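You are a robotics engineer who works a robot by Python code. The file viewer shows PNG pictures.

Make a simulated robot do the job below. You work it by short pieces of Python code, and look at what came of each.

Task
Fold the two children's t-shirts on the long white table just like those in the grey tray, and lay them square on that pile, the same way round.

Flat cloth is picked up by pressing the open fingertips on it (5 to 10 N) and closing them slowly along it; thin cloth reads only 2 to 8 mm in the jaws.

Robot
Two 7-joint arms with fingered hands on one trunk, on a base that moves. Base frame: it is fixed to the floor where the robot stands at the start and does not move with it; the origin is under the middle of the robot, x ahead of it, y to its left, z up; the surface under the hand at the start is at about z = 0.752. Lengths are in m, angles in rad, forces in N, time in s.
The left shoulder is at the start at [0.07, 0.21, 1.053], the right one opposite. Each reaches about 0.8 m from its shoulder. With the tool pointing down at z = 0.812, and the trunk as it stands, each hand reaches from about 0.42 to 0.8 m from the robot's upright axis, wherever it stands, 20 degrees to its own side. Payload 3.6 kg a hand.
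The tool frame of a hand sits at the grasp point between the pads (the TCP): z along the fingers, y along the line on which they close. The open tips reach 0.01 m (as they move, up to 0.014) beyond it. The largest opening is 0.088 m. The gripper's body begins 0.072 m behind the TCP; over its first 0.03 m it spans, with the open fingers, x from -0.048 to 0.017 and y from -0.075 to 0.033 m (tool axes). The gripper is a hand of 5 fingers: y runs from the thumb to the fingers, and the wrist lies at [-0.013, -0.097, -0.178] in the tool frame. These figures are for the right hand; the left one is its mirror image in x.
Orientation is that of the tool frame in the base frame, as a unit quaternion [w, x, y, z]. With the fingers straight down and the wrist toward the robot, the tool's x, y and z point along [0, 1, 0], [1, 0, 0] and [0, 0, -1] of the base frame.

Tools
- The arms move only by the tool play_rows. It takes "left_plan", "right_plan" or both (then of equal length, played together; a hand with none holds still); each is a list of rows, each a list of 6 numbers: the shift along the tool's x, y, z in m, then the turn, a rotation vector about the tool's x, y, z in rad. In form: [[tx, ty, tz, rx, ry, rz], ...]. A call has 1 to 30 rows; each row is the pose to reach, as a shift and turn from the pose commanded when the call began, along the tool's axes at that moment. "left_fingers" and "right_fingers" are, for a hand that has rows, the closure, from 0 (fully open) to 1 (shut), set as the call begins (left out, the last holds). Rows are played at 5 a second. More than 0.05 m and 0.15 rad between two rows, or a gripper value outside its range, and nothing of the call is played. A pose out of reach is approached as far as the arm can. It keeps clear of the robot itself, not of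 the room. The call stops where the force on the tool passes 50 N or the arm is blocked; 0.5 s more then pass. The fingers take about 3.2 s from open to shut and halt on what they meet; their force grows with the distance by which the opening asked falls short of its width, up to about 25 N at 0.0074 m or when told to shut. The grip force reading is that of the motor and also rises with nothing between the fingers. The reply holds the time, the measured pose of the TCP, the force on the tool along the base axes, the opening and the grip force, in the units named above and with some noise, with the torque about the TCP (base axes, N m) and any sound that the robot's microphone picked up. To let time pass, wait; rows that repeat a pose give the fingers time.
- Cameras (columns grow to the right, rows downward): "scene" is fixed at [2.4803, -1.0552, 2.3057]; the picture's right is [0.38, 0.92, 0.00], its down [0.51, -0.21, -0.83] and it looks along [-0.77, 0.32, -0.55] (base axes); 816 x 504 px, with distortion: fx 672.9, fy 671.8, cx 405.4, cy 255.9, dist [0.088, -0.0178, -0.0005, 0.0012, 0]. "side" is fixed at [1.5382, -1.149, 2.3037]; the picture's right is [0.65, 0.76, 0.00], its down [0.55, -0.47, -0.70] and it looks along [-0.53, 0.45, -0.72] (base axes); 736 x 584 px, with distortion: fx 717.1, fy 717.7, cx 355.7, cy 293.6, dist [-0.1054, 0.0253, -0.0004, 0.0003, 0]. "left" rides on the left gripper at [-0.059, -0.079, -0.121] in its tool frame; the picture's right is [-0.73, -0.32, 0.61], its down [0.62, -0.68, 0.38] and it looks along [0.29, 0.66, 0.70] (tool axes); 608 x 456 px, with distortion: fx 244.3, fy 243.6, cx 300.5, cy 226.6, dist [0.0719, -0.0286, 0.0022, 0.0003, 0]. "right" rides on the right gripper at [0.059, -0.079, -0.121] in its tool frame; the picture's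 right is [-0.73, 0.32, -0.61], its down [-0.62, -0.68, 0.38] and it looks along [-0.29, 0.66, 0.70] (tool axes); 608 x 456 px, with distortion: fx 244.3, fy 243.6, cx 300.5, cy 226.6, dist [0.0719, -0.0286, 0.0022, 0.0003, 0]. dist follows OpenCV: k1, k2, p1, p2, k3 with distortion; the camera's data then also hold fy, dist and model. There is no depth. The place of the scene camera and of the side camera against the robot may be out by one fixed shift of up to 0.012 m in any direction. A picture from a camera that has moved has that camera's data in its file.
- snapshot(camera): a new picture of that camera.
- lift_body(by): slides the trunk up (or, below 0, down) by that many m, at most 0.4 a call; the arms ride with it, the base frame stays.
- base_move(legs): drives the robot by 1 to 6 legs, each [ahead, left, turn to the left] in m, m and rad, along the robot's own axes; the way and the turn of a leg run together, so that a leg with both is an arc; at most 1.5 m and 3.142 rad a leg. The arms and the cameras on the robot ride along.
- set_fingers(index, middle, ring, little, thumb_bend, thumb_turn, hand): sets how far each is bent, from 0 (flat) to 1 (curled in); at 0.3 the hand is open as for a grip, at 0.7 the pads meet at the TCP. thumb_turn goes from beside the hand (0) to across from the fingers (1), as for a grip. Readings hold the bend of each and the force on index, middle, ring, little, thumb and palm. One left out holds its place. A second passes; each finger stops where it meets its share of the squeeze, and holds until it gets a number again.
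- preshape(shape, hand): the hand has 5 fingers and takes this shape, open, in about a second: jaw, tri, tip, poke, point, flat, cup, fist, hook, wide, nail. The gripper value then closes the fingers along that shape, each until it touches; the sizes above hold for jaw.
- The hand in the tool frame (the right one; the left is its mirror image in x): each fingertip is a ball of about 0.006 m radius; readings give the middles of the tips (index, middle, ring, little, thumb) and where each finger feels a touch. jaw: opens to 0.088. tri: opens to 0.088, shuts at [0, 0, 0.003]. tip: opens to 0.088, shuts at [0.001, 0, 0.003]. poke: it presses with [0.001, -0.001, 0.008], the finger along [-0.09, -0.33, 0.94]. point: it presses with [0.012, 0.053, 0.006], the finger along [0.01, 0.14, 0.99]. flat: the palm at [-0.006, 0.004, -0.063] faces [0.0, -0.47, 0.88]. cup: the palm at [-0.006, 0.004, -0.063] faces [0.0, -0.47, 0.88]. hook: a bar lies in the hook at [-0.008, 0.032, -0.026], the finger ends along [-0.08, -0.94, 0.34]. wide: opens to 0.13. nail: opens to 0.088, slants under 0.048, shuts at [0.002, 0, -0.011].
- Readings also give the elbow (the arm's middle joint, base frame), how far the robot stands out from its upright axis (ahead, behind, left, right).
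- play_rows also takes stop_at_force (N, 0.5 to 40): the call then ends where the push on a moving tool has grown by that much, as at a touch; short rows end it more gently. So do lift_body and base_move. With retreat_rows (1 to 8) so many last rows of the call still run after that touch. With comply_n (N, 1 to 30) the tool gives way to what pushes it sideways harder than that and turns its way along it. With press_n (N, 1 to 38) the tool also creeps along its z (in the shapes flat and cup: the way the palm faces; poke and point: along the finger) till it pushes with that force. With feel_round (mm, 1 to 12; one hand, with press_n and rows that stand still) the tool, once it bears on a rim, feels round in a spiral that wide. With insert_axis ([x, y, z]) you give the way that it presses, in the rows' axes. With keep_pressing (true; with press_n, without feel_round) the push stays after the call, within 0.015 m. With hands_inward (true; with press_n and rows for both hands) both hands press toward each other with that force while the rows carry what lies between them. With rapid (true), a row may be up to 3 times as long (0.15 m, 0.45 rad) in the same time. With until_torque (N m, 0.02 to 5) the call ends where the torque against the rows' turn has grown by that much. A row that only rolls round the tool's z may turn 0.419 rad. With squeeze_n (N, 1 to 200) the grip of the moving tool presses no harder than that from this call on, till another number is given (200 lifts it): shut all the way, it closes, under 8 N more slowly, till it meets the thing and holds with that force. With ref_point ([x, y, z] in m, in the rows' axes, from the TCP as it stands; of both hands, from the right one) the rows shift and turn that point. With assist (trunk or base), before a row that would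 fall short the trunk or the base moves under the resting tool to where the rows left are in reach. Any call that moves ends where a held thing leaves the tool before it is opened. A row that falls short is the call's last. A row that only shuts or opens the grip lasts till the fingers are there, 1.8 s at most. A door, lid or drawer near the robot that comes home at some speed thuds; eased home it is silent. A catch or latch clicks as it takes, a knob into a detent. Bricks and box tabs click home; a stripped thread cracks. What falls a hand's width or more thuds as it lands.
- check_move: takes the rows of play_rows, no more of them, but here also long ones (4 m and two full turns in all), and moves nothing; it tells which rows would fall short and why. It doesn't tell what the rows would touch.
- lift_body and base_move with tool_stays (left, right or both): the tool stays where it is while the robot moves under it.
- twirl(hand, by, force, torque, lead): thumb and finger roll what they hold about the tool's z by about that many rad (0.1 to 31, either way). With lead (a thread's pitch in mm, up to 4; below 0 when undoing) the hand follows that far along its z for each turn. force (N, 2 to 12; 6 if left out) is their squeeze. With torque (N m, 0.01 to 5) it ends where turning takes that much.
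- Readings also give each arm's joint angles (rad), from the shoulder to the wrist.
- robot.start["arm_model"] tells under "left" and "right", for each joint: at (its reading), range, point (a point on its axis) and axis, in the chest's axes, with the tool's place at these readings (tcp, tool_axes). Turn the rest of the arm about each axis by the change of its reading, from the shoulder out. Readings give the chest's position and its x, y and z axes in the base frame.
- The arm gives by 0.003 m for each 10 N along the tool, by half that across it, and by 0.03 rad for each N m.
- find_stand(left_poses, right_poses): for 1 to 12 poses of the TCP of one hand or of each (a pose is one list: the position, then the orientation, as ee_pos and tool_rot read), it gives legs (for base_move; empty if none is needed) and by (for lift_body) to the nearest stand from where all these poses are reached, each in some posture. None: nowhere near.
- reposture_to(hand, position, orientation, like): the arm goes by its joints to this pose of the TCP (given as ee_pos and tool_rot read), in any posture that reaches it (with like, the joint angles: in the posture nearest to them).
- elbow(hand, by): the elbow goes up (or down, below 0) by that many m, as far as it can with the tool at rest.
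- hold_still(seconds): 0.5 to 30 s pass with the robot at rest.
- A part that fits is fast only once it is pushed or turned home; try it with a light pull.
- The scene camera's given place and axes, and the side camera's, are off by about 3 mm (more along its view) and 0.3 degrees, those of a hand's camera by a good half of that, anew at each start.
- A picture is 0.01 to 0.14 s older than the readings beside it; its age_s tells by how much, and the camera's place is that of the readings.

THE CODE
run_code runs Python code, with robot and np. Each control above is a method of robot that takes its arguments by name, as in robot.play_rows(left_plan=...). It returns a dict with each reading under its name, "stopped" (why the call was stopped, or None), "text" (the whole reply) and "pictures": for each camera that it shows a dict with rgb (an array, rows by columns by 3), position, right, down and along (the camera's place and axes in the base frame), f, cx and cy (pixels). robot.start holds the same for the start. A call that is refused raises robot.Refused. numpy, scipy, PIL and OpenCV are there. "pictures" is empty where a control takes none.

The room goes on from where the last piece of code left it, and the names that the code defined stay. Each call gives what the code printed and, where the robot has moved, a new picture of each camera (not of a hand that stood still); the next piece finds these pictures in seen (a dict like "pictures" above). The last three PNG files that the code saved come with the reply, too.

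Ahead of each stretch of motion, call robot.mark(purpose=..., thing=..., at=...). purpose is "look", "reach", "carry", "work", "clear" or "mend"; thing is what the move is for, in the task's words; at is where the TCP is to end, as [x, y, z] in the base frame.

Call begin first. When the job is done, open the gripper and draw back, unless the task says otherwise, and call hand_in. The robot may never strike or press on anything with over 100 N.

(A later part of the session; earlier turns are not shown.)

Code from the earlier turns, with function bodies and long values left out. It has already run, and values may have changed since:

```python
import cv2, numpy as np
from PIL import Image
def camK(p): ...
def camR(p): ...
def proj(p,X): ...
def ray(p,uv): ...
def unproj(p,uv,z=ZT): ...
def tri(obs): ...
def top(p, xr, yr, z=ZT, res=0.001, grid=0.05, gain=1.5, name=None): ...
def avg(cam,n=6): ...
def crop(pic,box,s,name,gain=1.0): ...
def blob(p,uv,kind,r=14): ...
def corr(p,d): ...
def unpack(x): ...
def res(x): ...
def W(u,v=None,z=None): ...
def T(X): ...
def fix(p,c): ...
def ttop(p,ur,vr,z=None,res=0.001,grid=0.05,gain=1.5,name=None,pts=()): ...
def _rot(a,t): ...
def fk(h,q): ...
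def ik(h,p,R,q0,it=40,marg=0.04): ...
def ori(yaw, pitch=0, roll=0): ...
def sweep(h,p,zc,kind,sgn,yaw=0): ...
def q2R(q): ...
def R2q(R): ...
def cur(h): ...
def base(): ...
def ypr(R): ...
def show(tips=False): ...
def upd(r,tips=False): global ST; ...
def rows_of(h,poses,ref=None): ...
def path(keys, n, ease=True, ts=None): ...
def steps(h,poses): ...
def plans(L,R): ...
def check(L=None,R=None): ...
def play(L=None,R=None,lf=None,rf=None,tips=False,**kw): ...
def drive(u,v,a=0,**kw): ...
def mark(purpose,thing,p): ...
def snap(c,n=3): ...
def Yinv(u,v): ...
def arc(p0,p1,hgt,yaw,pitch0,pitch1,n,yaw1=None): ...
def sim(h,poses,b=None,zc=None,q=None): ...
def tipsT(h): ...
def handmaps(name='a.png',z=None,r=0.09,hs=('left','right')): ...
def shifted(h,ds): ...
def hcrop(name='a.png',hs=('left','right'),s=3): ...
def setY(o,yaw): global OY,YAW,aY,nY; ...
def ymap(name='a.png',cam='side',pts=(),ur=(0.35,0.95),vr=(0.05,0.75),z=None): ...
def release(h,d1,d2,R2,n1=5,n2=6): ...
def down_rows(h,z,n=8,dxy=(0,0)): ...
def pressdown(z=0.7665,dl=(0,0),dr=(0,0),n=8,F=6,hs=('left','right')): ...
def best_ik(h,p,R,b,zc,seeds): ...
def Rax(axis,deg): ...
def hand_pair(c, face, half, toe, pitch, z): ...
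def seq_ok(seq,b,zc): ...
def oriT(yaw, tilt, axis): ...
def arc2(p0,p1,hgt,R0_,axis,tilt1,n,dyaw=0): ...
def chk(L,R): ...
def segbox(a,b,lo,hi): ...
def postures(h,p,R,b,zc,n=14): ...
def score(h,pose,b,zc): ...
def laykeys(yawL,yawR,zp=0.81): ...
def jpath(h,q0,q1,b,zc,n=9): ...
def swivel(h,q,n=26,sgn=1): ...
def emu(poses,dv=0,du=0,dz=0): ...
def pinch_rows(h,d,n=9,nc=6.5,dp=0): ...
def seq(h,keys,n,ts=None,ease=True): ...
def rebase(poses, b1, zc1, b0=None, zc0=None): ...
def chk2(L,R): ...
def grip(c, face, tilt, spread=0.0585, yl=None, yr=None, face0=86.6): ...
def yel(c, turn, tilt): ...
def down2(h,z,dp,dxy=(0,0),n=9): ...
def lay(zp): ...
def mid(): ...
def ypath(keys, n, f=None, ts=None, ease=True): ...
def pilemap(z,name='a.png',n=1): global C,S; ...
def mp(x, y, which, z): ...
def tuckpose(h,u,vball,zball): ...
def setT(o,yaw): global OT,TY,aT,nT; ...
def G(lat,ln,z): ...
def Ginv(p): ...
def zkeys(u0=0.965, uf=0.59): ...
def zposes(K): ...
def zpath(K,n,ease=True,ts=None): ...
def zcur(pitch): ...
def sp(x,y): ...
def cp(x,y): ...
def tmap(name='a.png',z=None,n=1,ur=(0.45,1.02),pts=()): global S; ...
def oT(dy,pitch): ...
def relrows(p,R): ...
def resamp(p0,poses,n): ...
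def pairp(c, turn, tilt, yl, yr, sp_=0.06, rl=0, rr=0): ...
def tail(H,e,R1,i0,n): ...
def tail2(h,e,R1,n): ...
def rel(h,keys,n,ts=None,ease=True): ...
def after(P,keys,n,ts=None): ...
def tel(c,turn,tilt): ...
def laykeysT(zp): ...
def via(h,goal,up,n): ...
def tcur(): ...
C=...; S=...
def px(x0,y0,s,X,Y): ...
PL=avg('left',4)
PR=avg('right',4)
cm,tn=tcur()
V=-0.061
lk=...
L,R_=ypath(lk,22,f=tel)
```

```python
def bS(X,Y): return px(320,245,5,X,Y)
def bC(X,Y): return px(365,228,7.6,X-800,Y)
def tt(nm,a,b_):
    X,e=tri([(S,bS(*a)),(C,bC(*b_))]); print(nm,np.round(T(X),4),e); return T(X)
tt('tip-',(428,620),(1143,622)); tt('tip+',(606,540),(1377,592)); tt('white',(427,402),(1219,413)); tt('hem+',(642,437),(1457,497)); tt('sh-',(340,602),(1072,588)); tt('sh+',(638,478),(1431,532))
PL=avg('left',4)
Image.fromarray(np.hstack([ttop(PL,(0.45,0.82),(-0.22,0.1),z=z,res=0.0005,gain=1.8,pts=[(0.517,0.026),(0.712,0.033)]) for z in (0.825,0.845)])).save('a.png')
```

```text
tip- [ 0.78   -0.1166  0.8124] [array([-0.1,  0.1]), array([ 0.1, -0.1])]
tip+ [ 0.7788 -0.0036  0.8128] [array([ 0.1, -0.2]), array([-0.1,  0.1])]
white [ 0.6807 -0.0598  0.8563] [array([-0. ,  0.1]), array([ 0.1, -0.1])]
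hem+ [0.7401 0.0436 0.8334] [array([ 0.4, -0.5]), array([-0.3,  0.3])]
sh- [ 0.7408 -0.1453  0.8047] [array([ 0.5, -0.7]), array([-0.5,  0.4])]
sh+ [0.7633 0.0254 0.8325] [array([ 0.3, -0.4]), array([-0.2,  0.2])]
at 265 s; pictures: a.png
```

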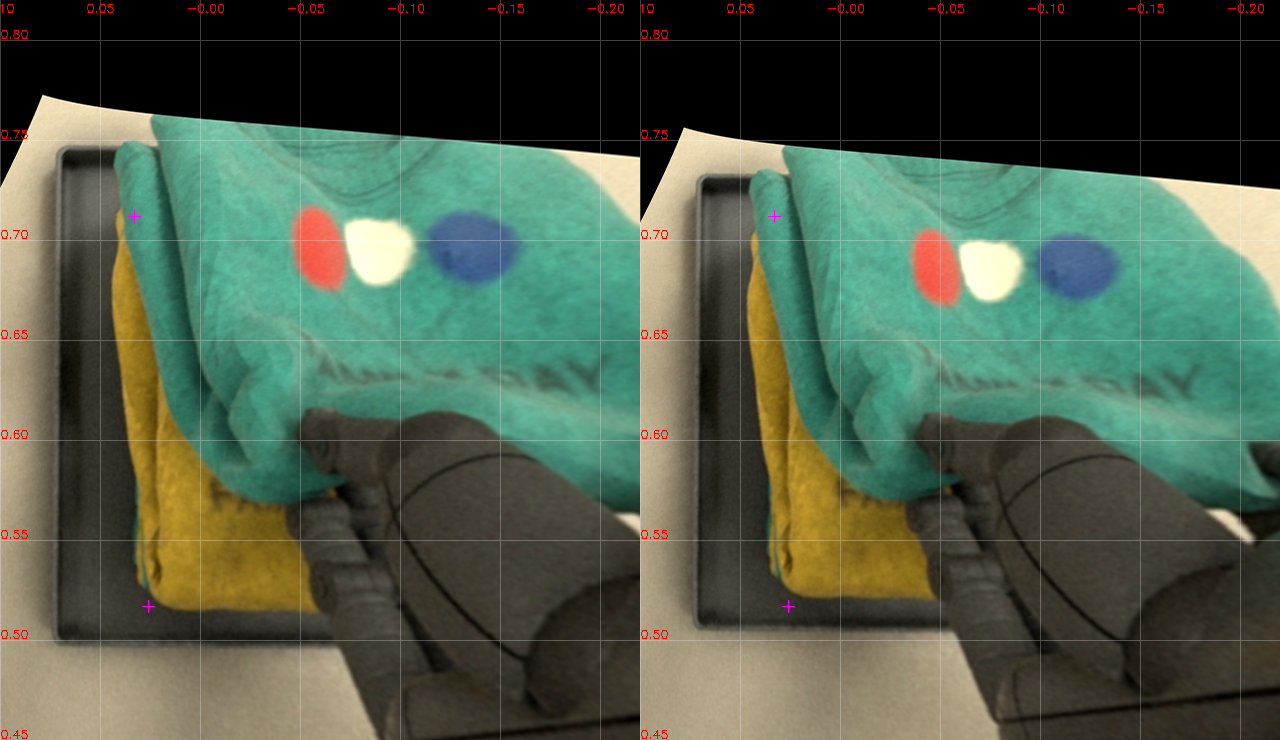

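```python
cm,tn=tcur(); V=-0.060
lk=[(*cm,-93.2,37),(0.553,V,0.892,-93.2,38),(0.531,V,0.875,-93.2,39)]
L,R_=ypath(lk,8,f=tel)
if chk2(L,R_):
    play(L,R_)
    pilemap(0.85,n=3)
    PL=avg('left',4)
    Image.fromarray(np.hstack([ttop(PL,(0.45,0.82),(-0.22,0.1),z=z,res=0.0005,gain=1.8,pts=[(0.517,0.026),(0.712,0.033)]) for z in (0.825,0.85)])).save('c.png')
```

```text
every row is in reach
t 267.6 stopped None base [ 0.197  0.085 -0.605] chest z 1.2827
  left [ 0.5314 -0.0037  0.8743] [-166.6  -28.8    8.9] F [0.6, -2.4, -1.1] open 0.0 grip 25.1 [0.0, 0.0, 0.0, 0.0, 0.0, 0.0] q [1.424, 0.641, -2.206, 2.187, 0.97, -0.892, -0.642]
  right [ 0.5311 -0.1165  0.8748] [-14.3  33.2   9.1] F [-0.3, 0.9, 2.5] open 0.0 grip 25.1 [0.1, 0.0, 0.0, 0.0, 0.0, 0.0] q [0.546, 0.592, -1.649, 1.972, -0.787, -1.016, 1.742]
["left joints allow a turn about the tool's z of: [1.92, -2.967]", "right joints allow a turn about the tool's z of: [1.047, -3.84]"]
at 268 s; pictures: scene, right, left, side, a.png, b.png, c.png
```

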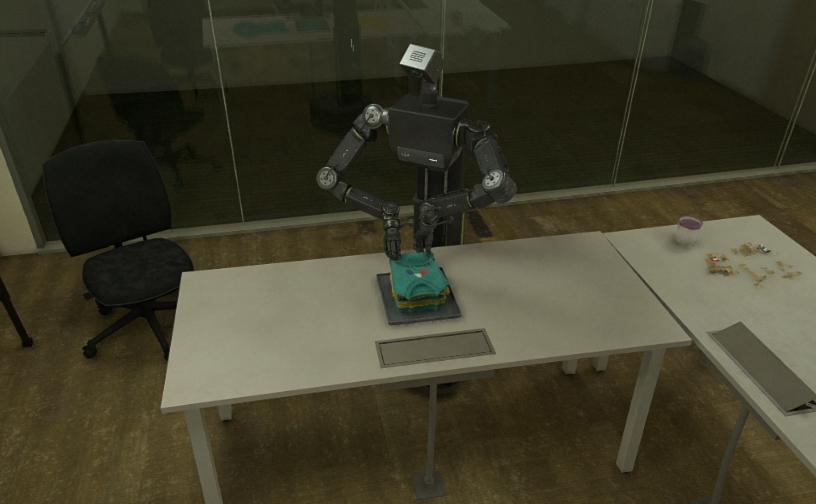

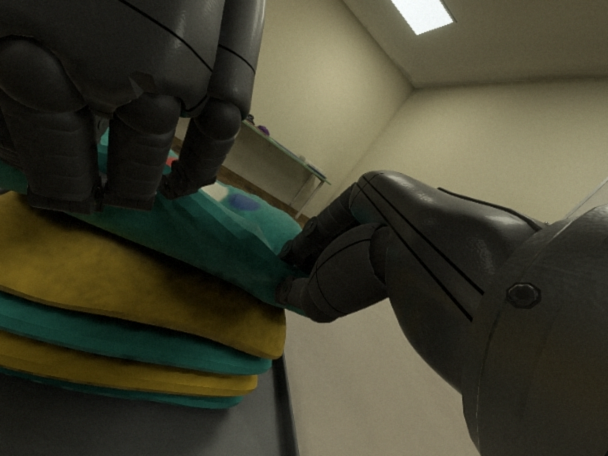

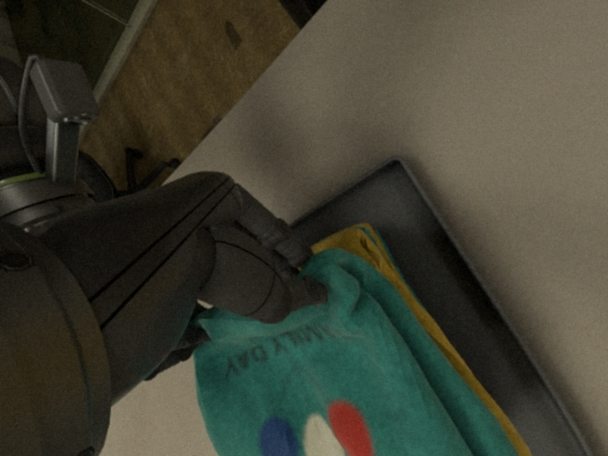

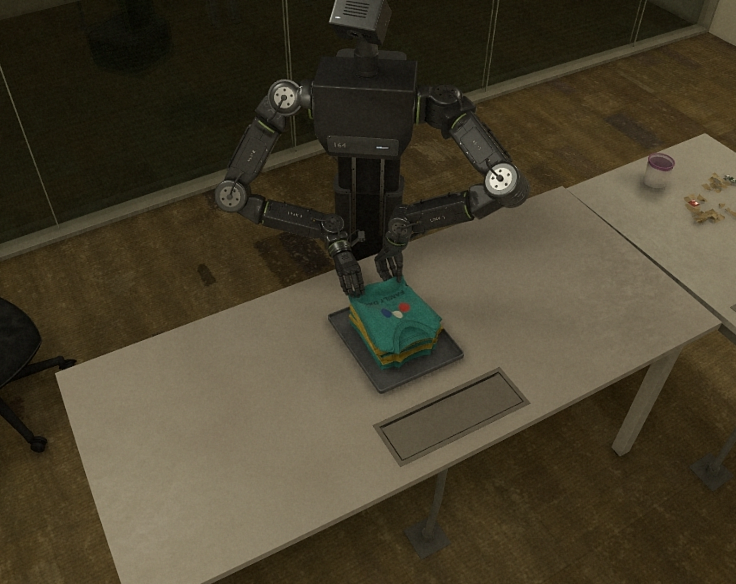

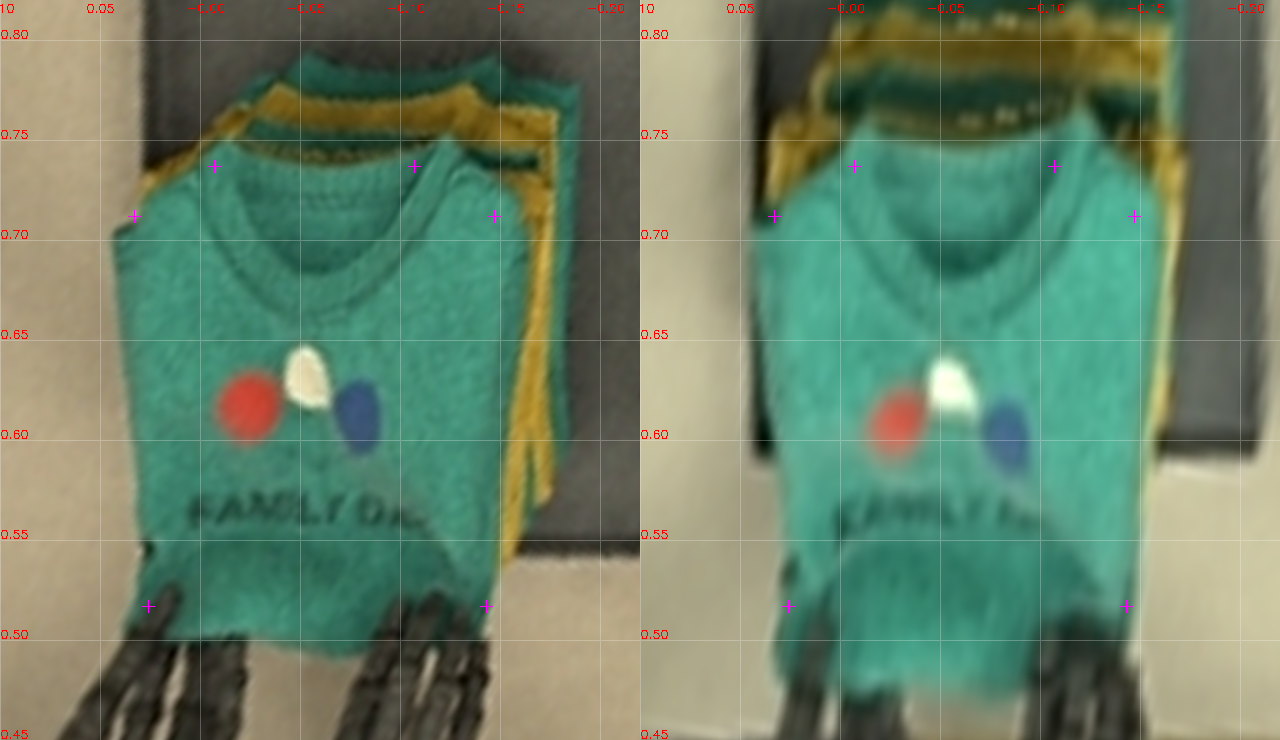

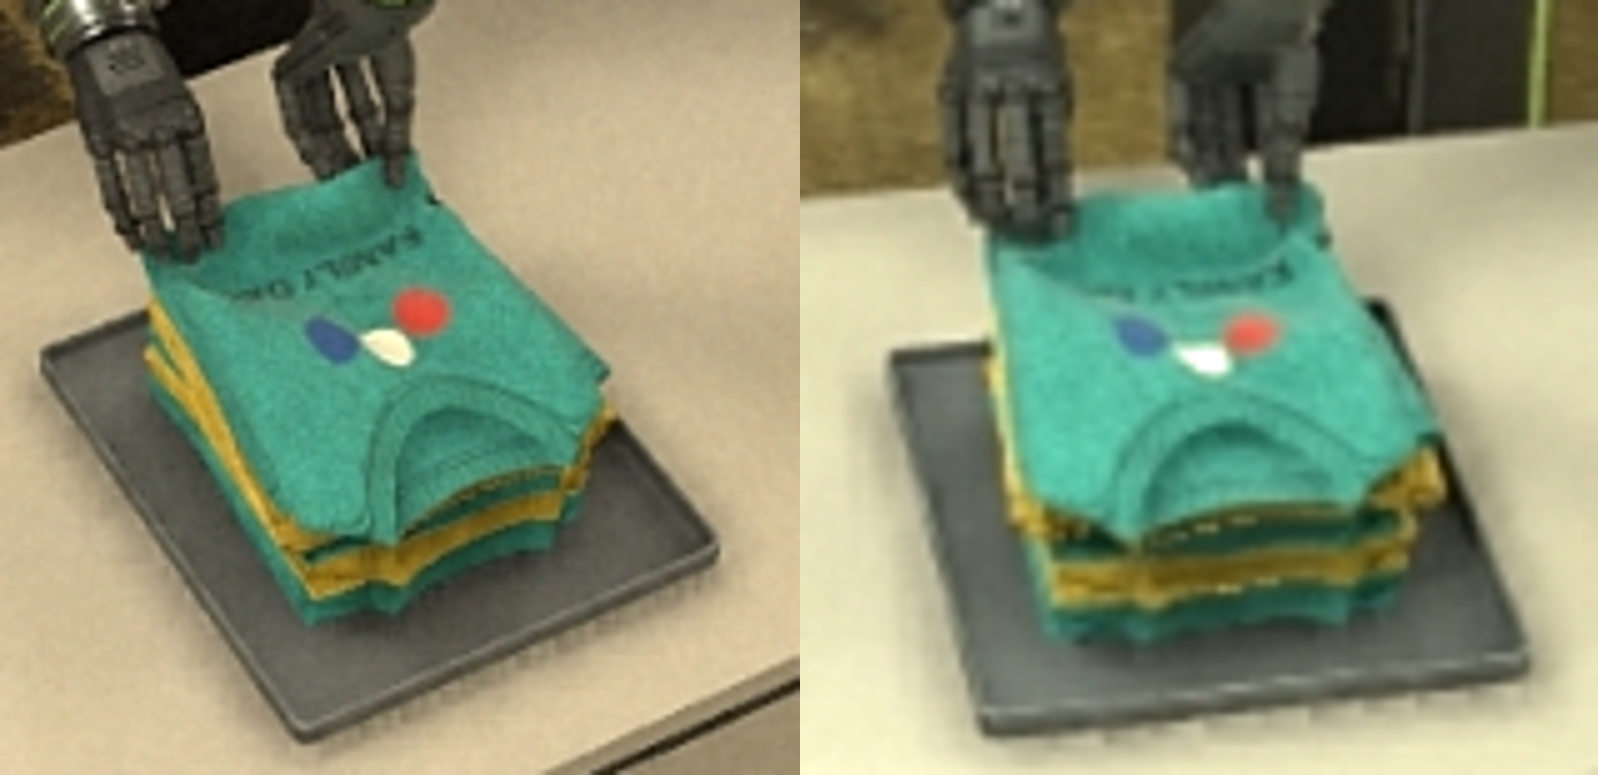

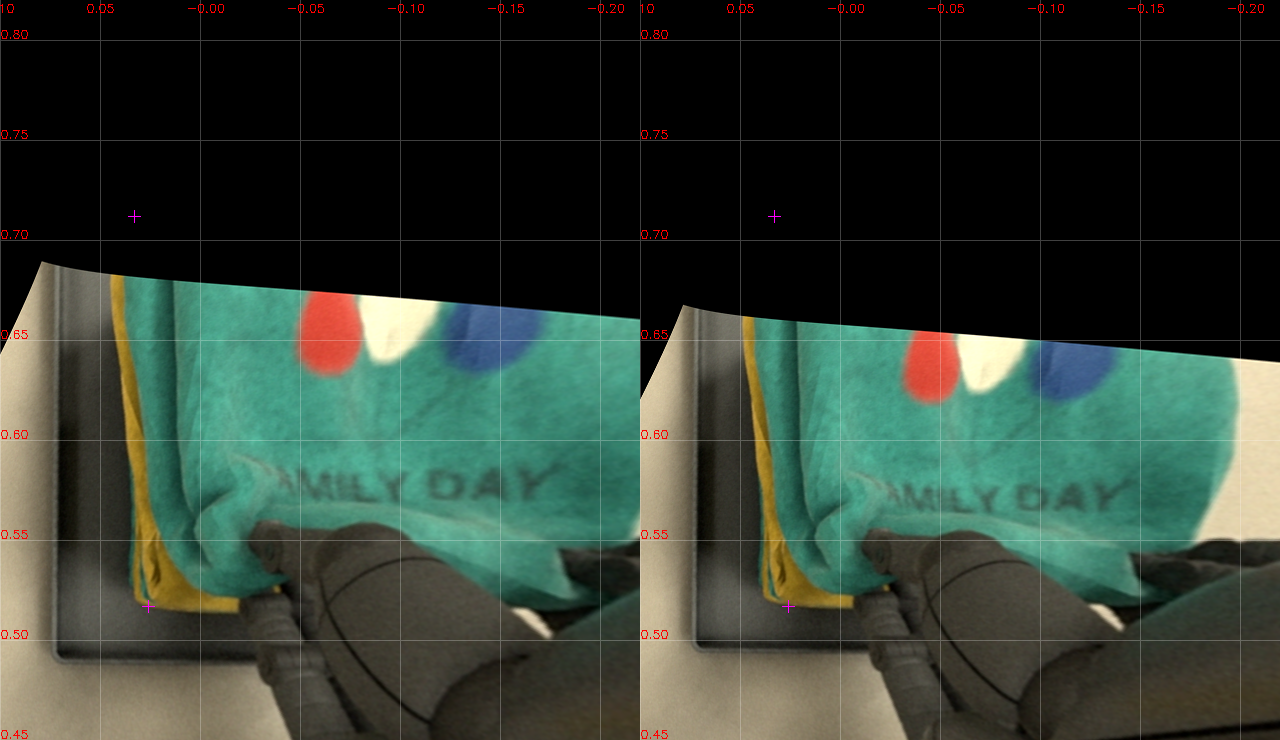

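```python
show()
tt('tip-',(391,545),(1134,543)); tt('tip+',(571,464),(1357,507)); tt('white',(387,347),(1204,359)); tt('hem+',(609,372),(1440,432))
print(tipsT('left').round(3)); print(tipsT('right').round(3))
cm,tn=tcur()
rk=[(*cm,-93.2,39),(cm[0]-0.010,V,cm[2]-0.001,-93.2,39),(cm[0]-0.030,V,cm[2]+0.001,-93.2,39),(cm[0]-0.052,V,cm[2]+0.012,-93.2,38),(cm[0]-0.062,V,cm[2]+0.04,-93.2,34)]
L,R_=ypath(rk,11,f=tel,ts=[0,.27,.55,.8,1],ease=False)
print(steps('left',L),steps('right',R_)); chk2(L,R_)
```

```text
t 267.6 stopped None base [ 0.197  0.085 -0.605] chest z 1.2827
  left [ 0.5314 -0.0037  0.8743] [-166.6  -28.8    8.9] F [0.6, -2.4, -1.1] open 0.0 grip 25.1 [0.0, 0.0, 0.0, 0.0, 0.0, 0.0] q [1.424, 0.641, -2.206, 2.187, 0.97, -0.892, -0.642]
  right [ 0.5311 -0.1165  0.8748] [-14.3  33.2   9.1] F [-0.3, 0.9, 2.5] open 0.0 grip 25.1 [0.1, 0.0, 0.0, 0.0, 0.0, 0.0] q [0.546, 0.592, -1.649, 1.972, -0.787, -1.016, 1.742]
tip- [ 0.7348 -0.1125  0.8243] [array([ 0.1, -0.1]), array([-0.,  0.])]
tip+ [ 0.7414 -0.0047  0.8366] [array([-0. ,  0.1]), array([ 0.1, -0.1])]
white [ 0.6362 -0.0582  0.857 ] [array([ 0., -0.]), array([-0.,  0.])]
hem+ [0.701  0.0455 0.8452] [array([ 0.1, -0.1]), array([-0.,  0.])]
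[[ 0.53   0.002  0.87 ]
 [ 0.533 -0.013  0.872]
 [ 0.536 -0.025  0.878]
 [ 0.533 -0.038  0.887]
 [ 0.544 -0.002  0.879]]
[[ 0.536 -0.111  0.873]
 [ 0.536 -0.125  0.871]
 [ 0.529 -0.14   0.872]
 [ 0.52  -0.152  0.878]
 [ 0.522 -0.117  0.866]]
(np.float64(0.0159552808508402), 0.04026893815926263) (np.float64(0.0159552808508402), 0.04026893815926269)
every row is in reach
at 268 s; pictures: scene, side
```

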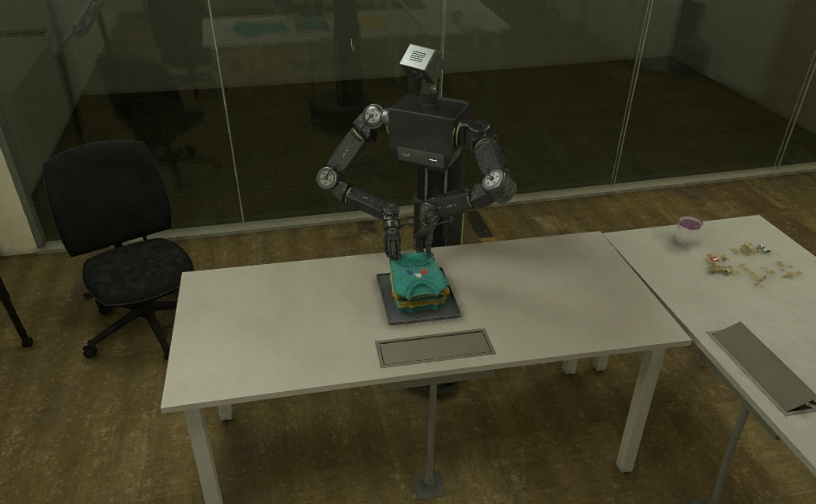

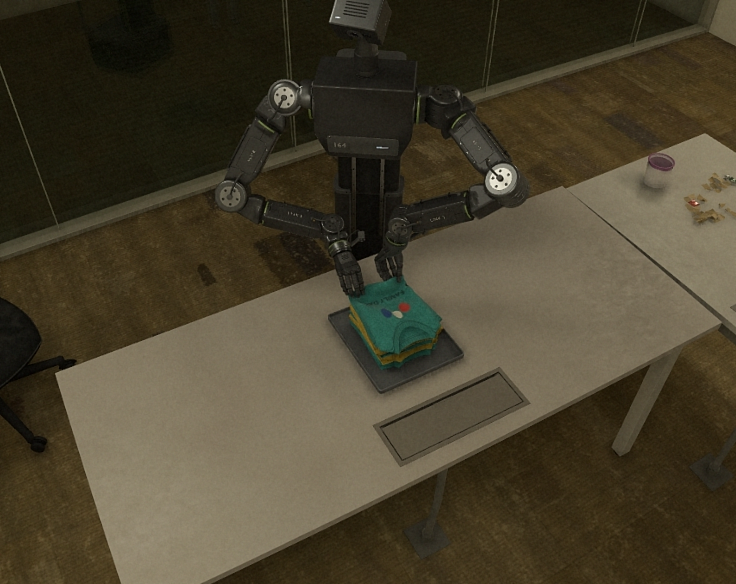

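```python
rk=[(*cm,-93.2,39),(cm[0]-0.005,V,cm[2]-0.001,-93.2,39),(cm[0]-0.022,V,cm[2]+0.002,-93.2,39),(cm[0]-0.048,V,cm[2]+0.014,-93.2,38),(cm[0]-0.060,V,cm[2]+0.045,-93.2,34)]
L,R_=ypath(rk,12,f=tel,ts=[0,.3,.58,.82,1],ease=False)
if chk2(L,R_):
    mark('clear','folded teal t-shirt',L[-1][0])
    play(L,R_,lf=0.58,rf=0.58)
    pilemap(0.85,n=4)
    PL=avg('left',4); PR=avg('right',4)
    Image.fromarray(np.hstack([np.clip(p['rgb']*1.9,0,255).astype(np.uint8) for p in (PL,PR)])).resize((1824,684),Image.BICUBIC).save('c.png')
```

```text
every row is in reach
t 271.4 stopped None base [ 0.197  0.085 -0.605] chest z 1.2821
  left [ 0.4711 -0.0034  0.9198] [-167.2  -24.5    7.6] F [0.6, -1.0, -1.3] open 0.0378 grip 0.1 [0.0, 0.0, 0.0, 0.0, 0.0, 0.1] q [1.456, 0.595, -2.135, 2.365, 1.018, -0.976, -0.483]
  right [ 0.4714 -0.1166  0.9198] [-13.8  28.5   7.9] F [-1.0, -0.4, 1.4] open 0.0382 grip 0.1 [0.0, 0.0, 0.0, 0.0, 0.0, 0.0] q [0.541, 0.74, -1.676, 2.288, -0.668, -1.161, 1.578]
["left joints allow a turn about the tool's z of: [1.92, -0.698]", "right joints allow a turn about the tool's z of: [1.047, -2.094]"]
at 271 s; pictures: scene, right, left, side, a.png, b.png, c.png
```

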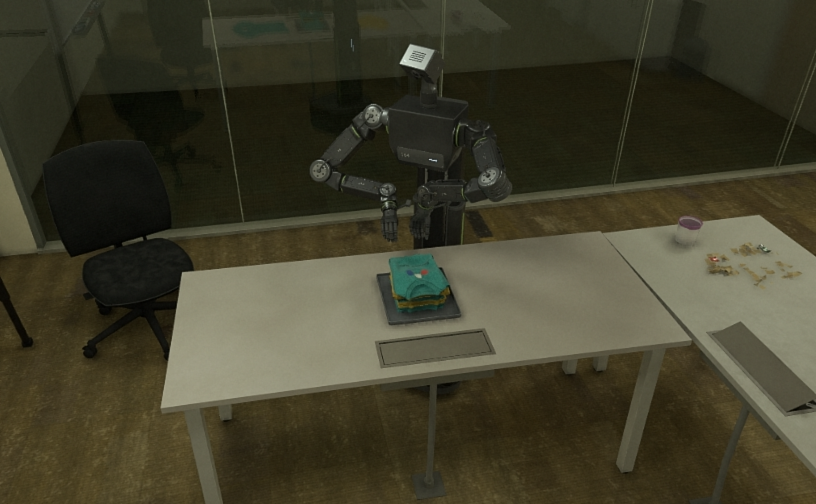

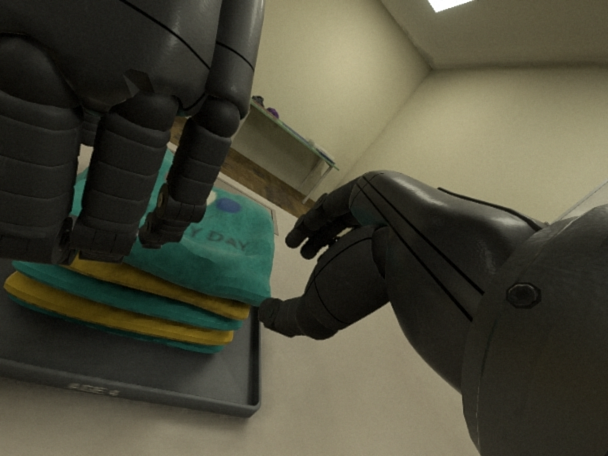

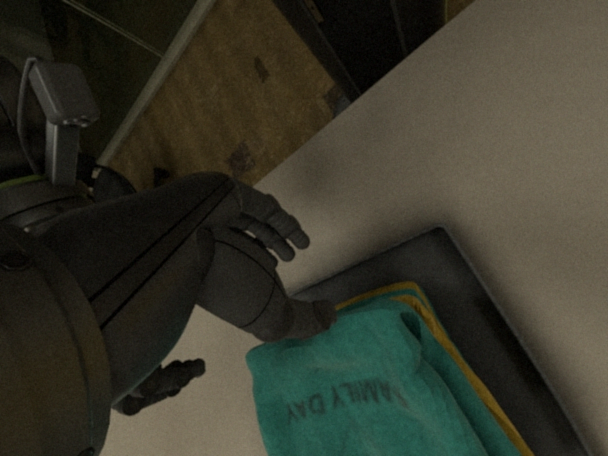

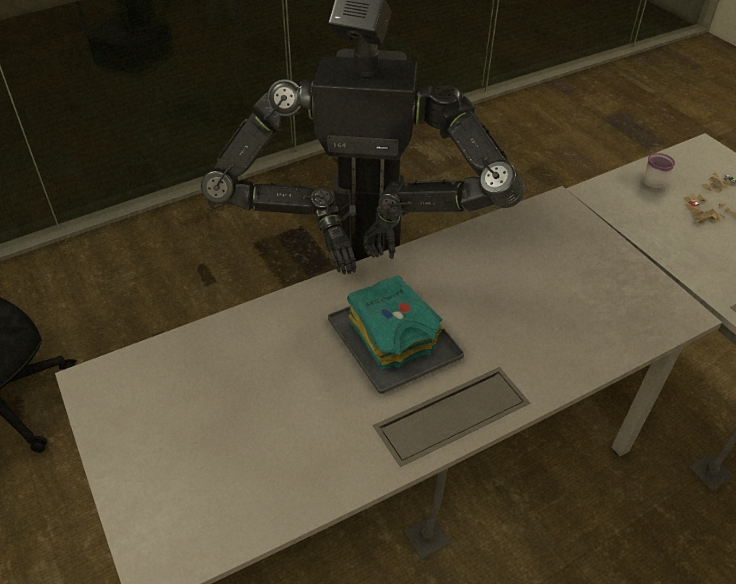

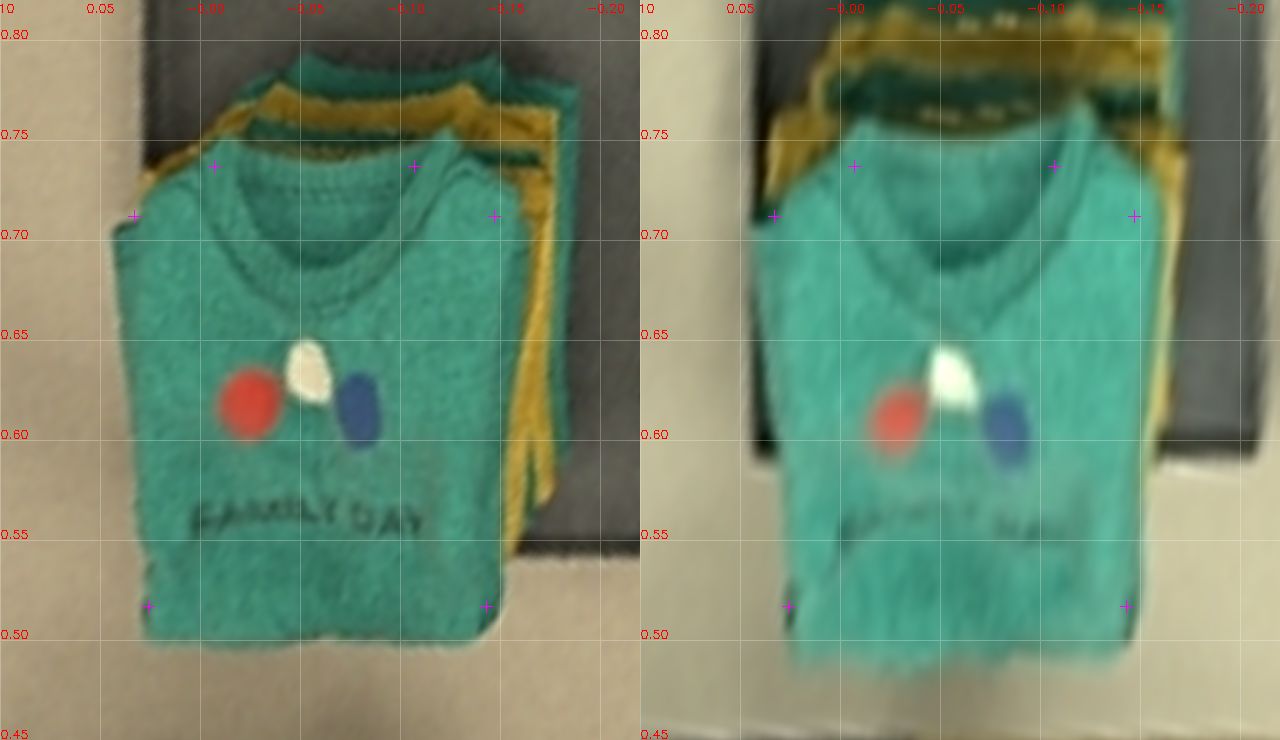

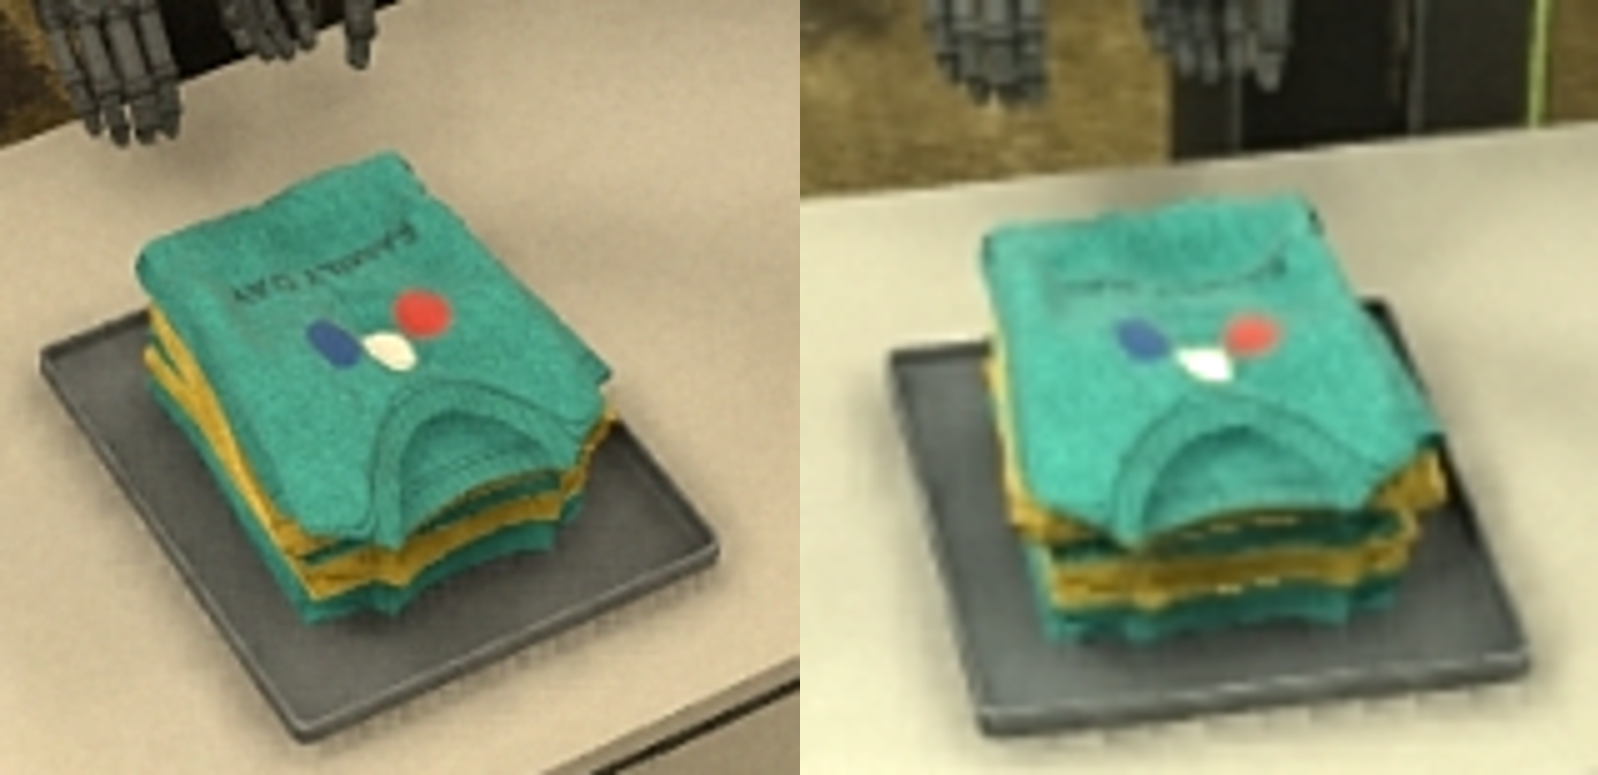

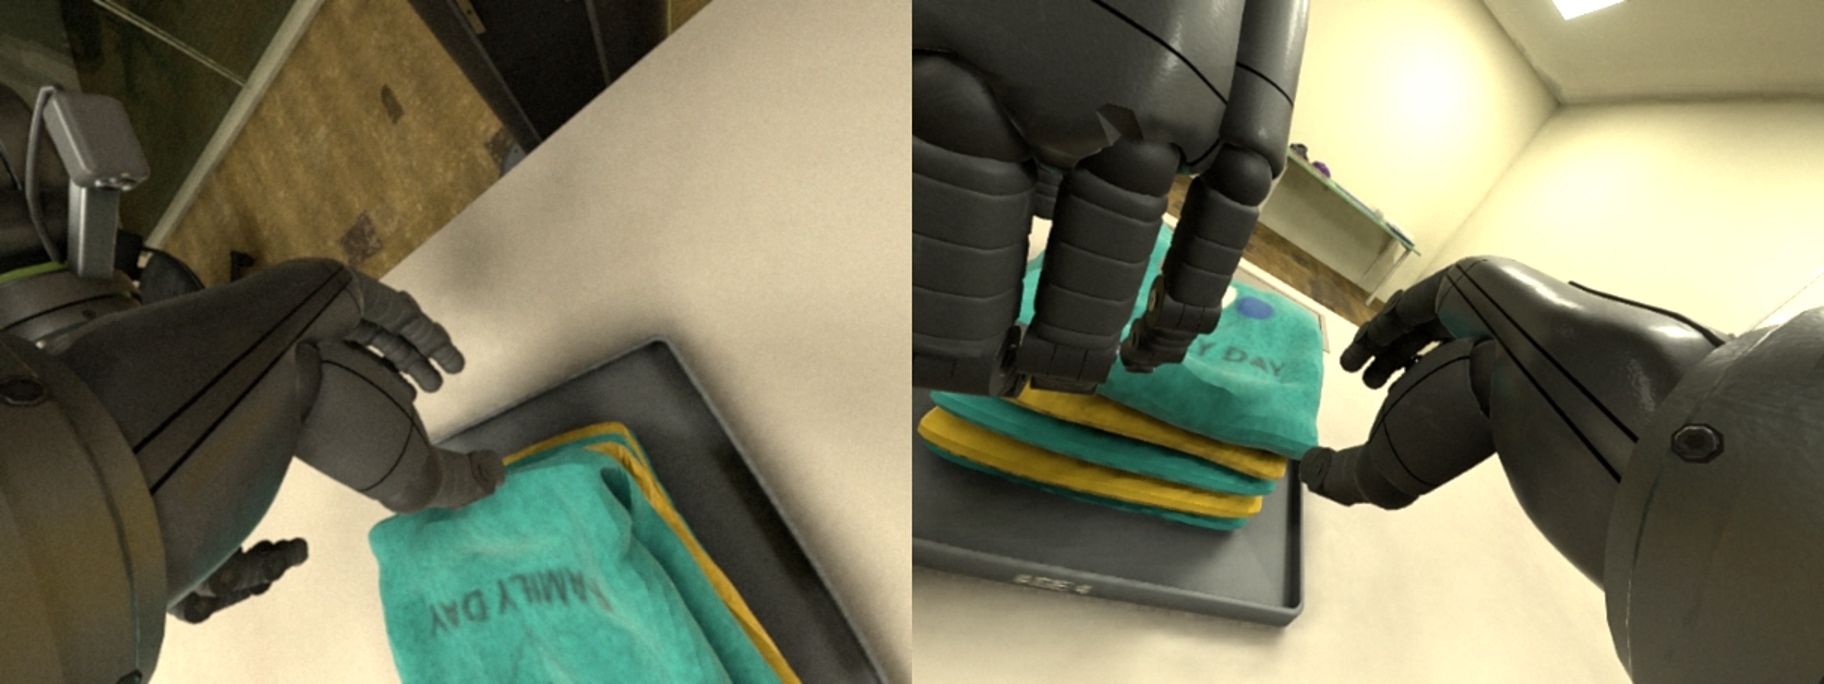

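```python
tt('tip-',(391,547),(1134,546)); tt('tip+',(568,466),(1357,509)); tt('white',(390,352),(1206,363)); tt('red',(423,313),(1251,335)); tt('blue',(333,343),(1141,340)); tt('hem+',(611,373),(1442,433))
tt('fold+',(398,154),(1305,197)); tt('fold-',(141,250),(985,237))
box=[(0.517,0.026),(0.517,-0.143),(0.712,0.033),(0.712,-0.147),(0.737,-0.007),(0.737,-0.107)]
Image.fromarray(np.hstack([ttop(p,(0.45,0.82),(-0.22,0.1),z=0.852,res=0.0005,gain=1.8,pts=box) for p in (PL,PR)])).save('a.png')
print(T(PL['position']),T(PR['position']))
# compare the surroundings with the start
s0=robot.start['pictures']
C2=avg('scene',3)
Image.fromarray(np.vstack([np.clip(p['rgb']*1.6,0,255).astype(np.uint8) for p in (s0['scene'],C2)])).resize((1224,1512),Image.BICUBIC).save('b.png')
a=np.array(Image.fromarray(np.clip(s0['side']['rgb']*1.8,0,255).astype(np.uint8)).crop((320,245,480,400)).resize((800,775),Image.BICUBIC))
b_=np.array(Image.fromarray(np.clip(S['rgb']*1.8,0,255).astype(np.uint8)).crop((320,245,480,400)).resize((800,775),Image.BICUBIC))
Image.fromarray(np.hstack([a,b_])).save('c.png')
```

```text
tip- [ 0.7348 -0.1125  0.8225] [array([ 0.1, -0.1]), array([-0.,  0.])]
tip+ [ 0.7391 -0.0045  0.8332] [array([ 0.1, -0.1]), array([-0. ,  0.1])]
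white [ 0.6398 -0.0582  0.8568] [array([ 0.1, -0.1]), array([-0.1,  0.1])]
red [ 0.6308 -0.033   0.8653] [array([-0.1,  0.2]), array([ 0.1, -0.1])]
blue [ 0.6273 -0.0878  0.8664] [array([-0.1,  0.1]), array([ 0.1, -0.1])]
hem+ [0.7021 0.0462 0.8452] [array([ 0.1, -0.1]), array([-0. ,  0.1])]
fold+ [0.5182 0.0189 0.867 ] [array([ 0.1, -0.1]), array([-0.,  0.])]
fold- [ 0.5098 -0.1445  0.8582] [array([-0.4,  0.5]), array([ 0.3, -0.3])]
[0.48026878 0.07442677 1.0532    ] [ 0.35370319 -0.04505829  0.9943    ]
at 271 s; pictures: a.png, b.png, c.png
```

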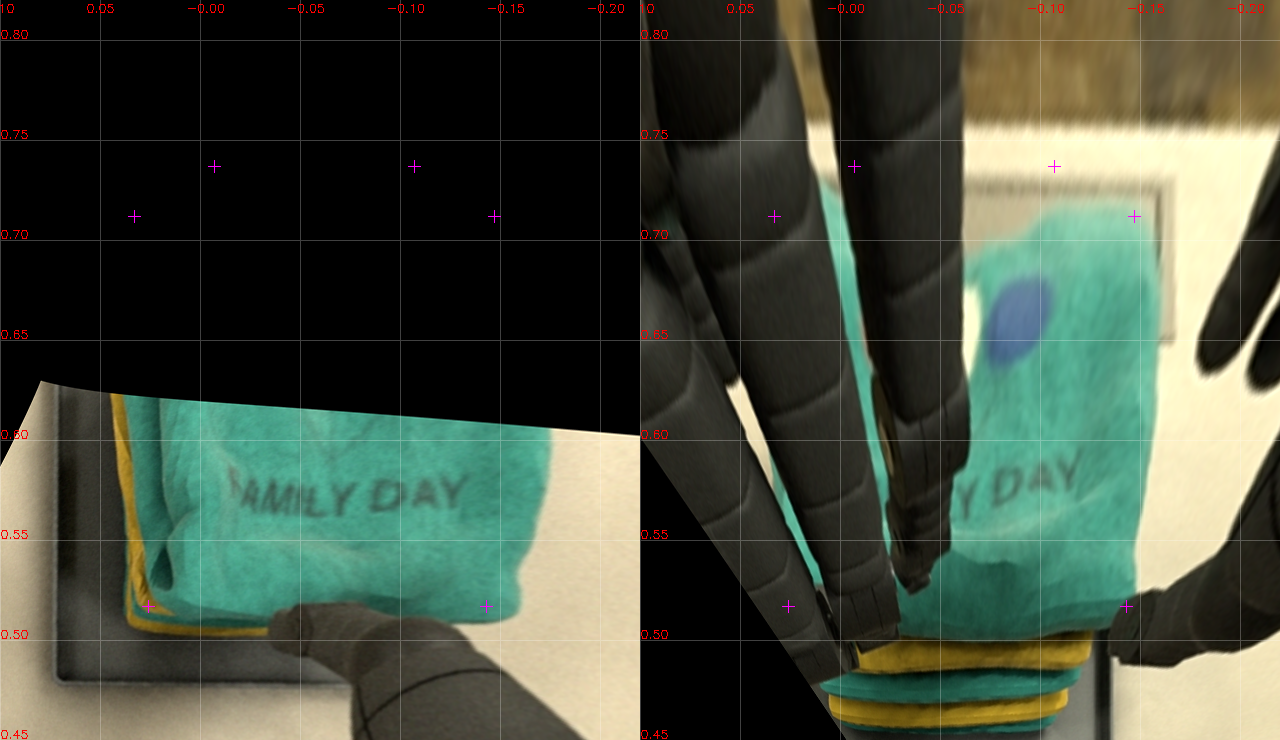

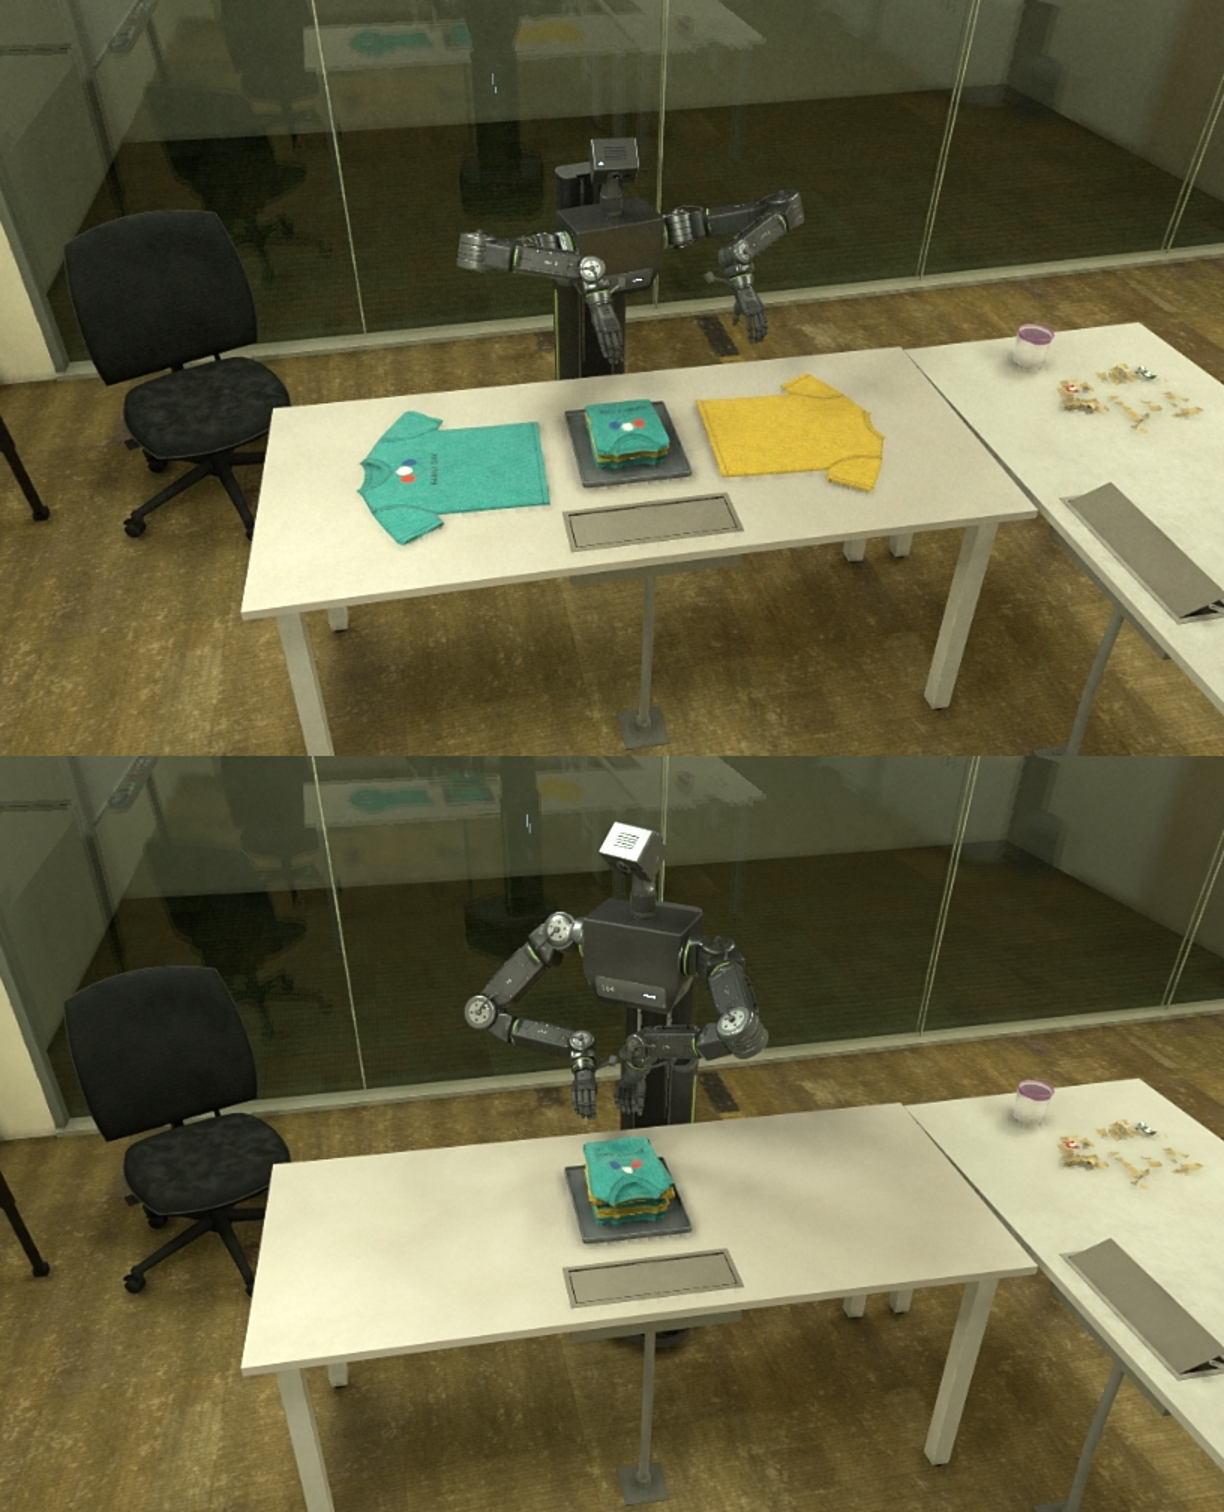

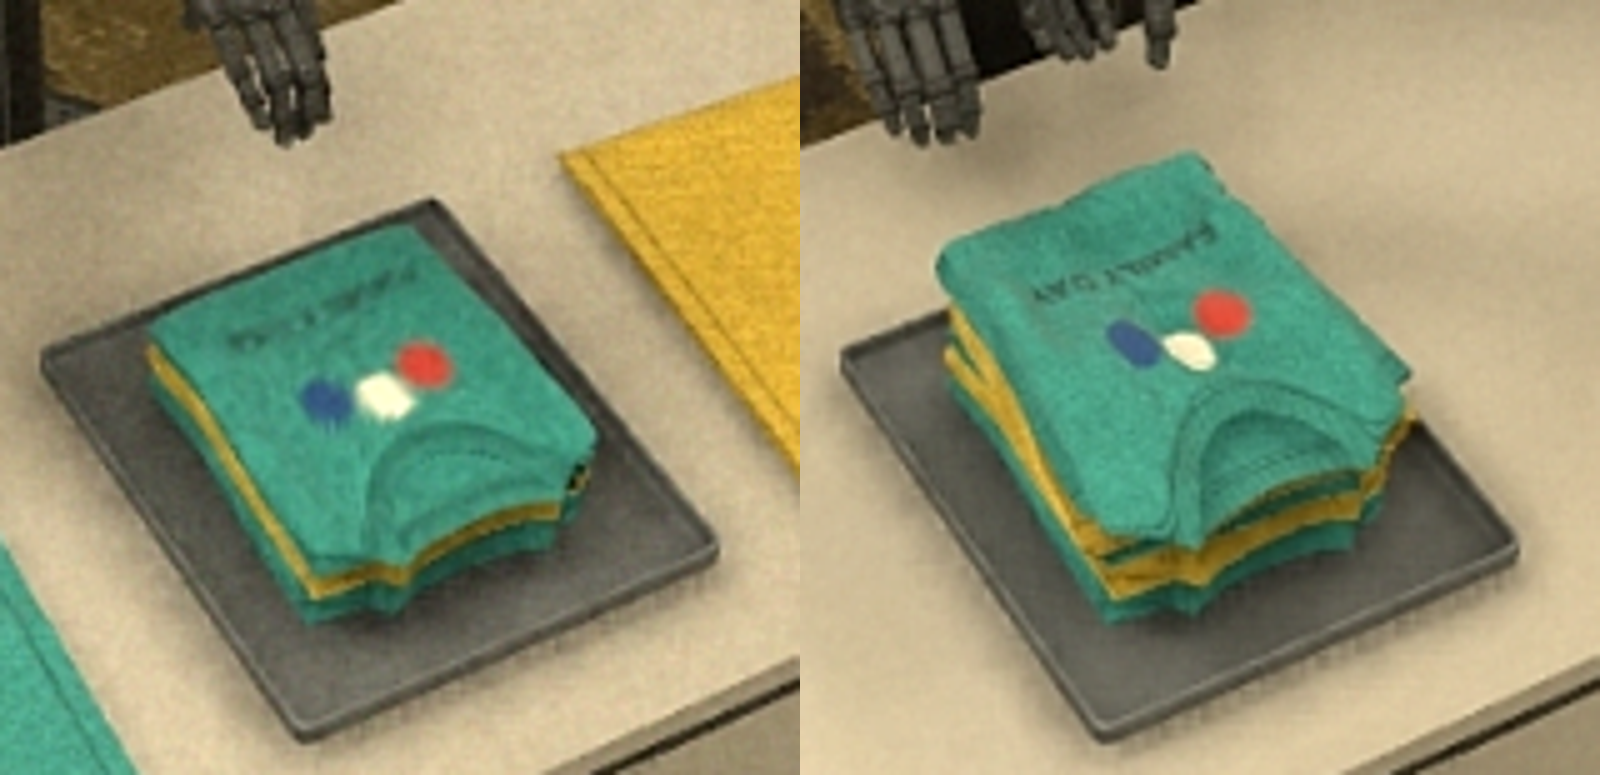

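```python
(a,Ra),(b_,Rb)=cur('left'),cur('right')
eL=(np.array([0.485,0.11,1.0]),ori(-130,-5,3)); eR=(np.array([0.43,-0.235,1.0]),ori(-20,18,4))
L=path([(a,Ra),eL],10); R_=path([(b_,Rb),eR],10)
print(steps('left',L),steps('right',R_))
if chk2(L,R_) and max(steps('left',L)[1],steps('right',R_)[1])<0.15:
    mark('clear','folded t-shirts on the pile',eL[0])
    play(L,R_,lf=0.0,rf=0.0)
    pilemap(0.85,n=4)
```

```text
(np.float64(0.02310364676121088), 0.1244259399618193) (np.float64(0.024640785324450465), 0.03910943977481456)
left hand would fall short: row 5, 6, 7, 8, 9, 10 (row 5: joint 4 at its end (1 is at the shoulder); short by 0.018 m and 0.087 rad; the last pose is in reach with the trunk moved by 0.1 m; with assist the robot looks for a place from which the rows are in rea
right hand would fall short: row 6, 7, 8, 9, 10 (row 6: joint 4 at its end (1 is at the shoulder); short by 0.004 m and 0.0 rad; the last pose is in reach with the trunk moved by 0.05 m; with assist the robot looks for a place from which the rows are in reach)
at 271 s; pictures: scene, side
```

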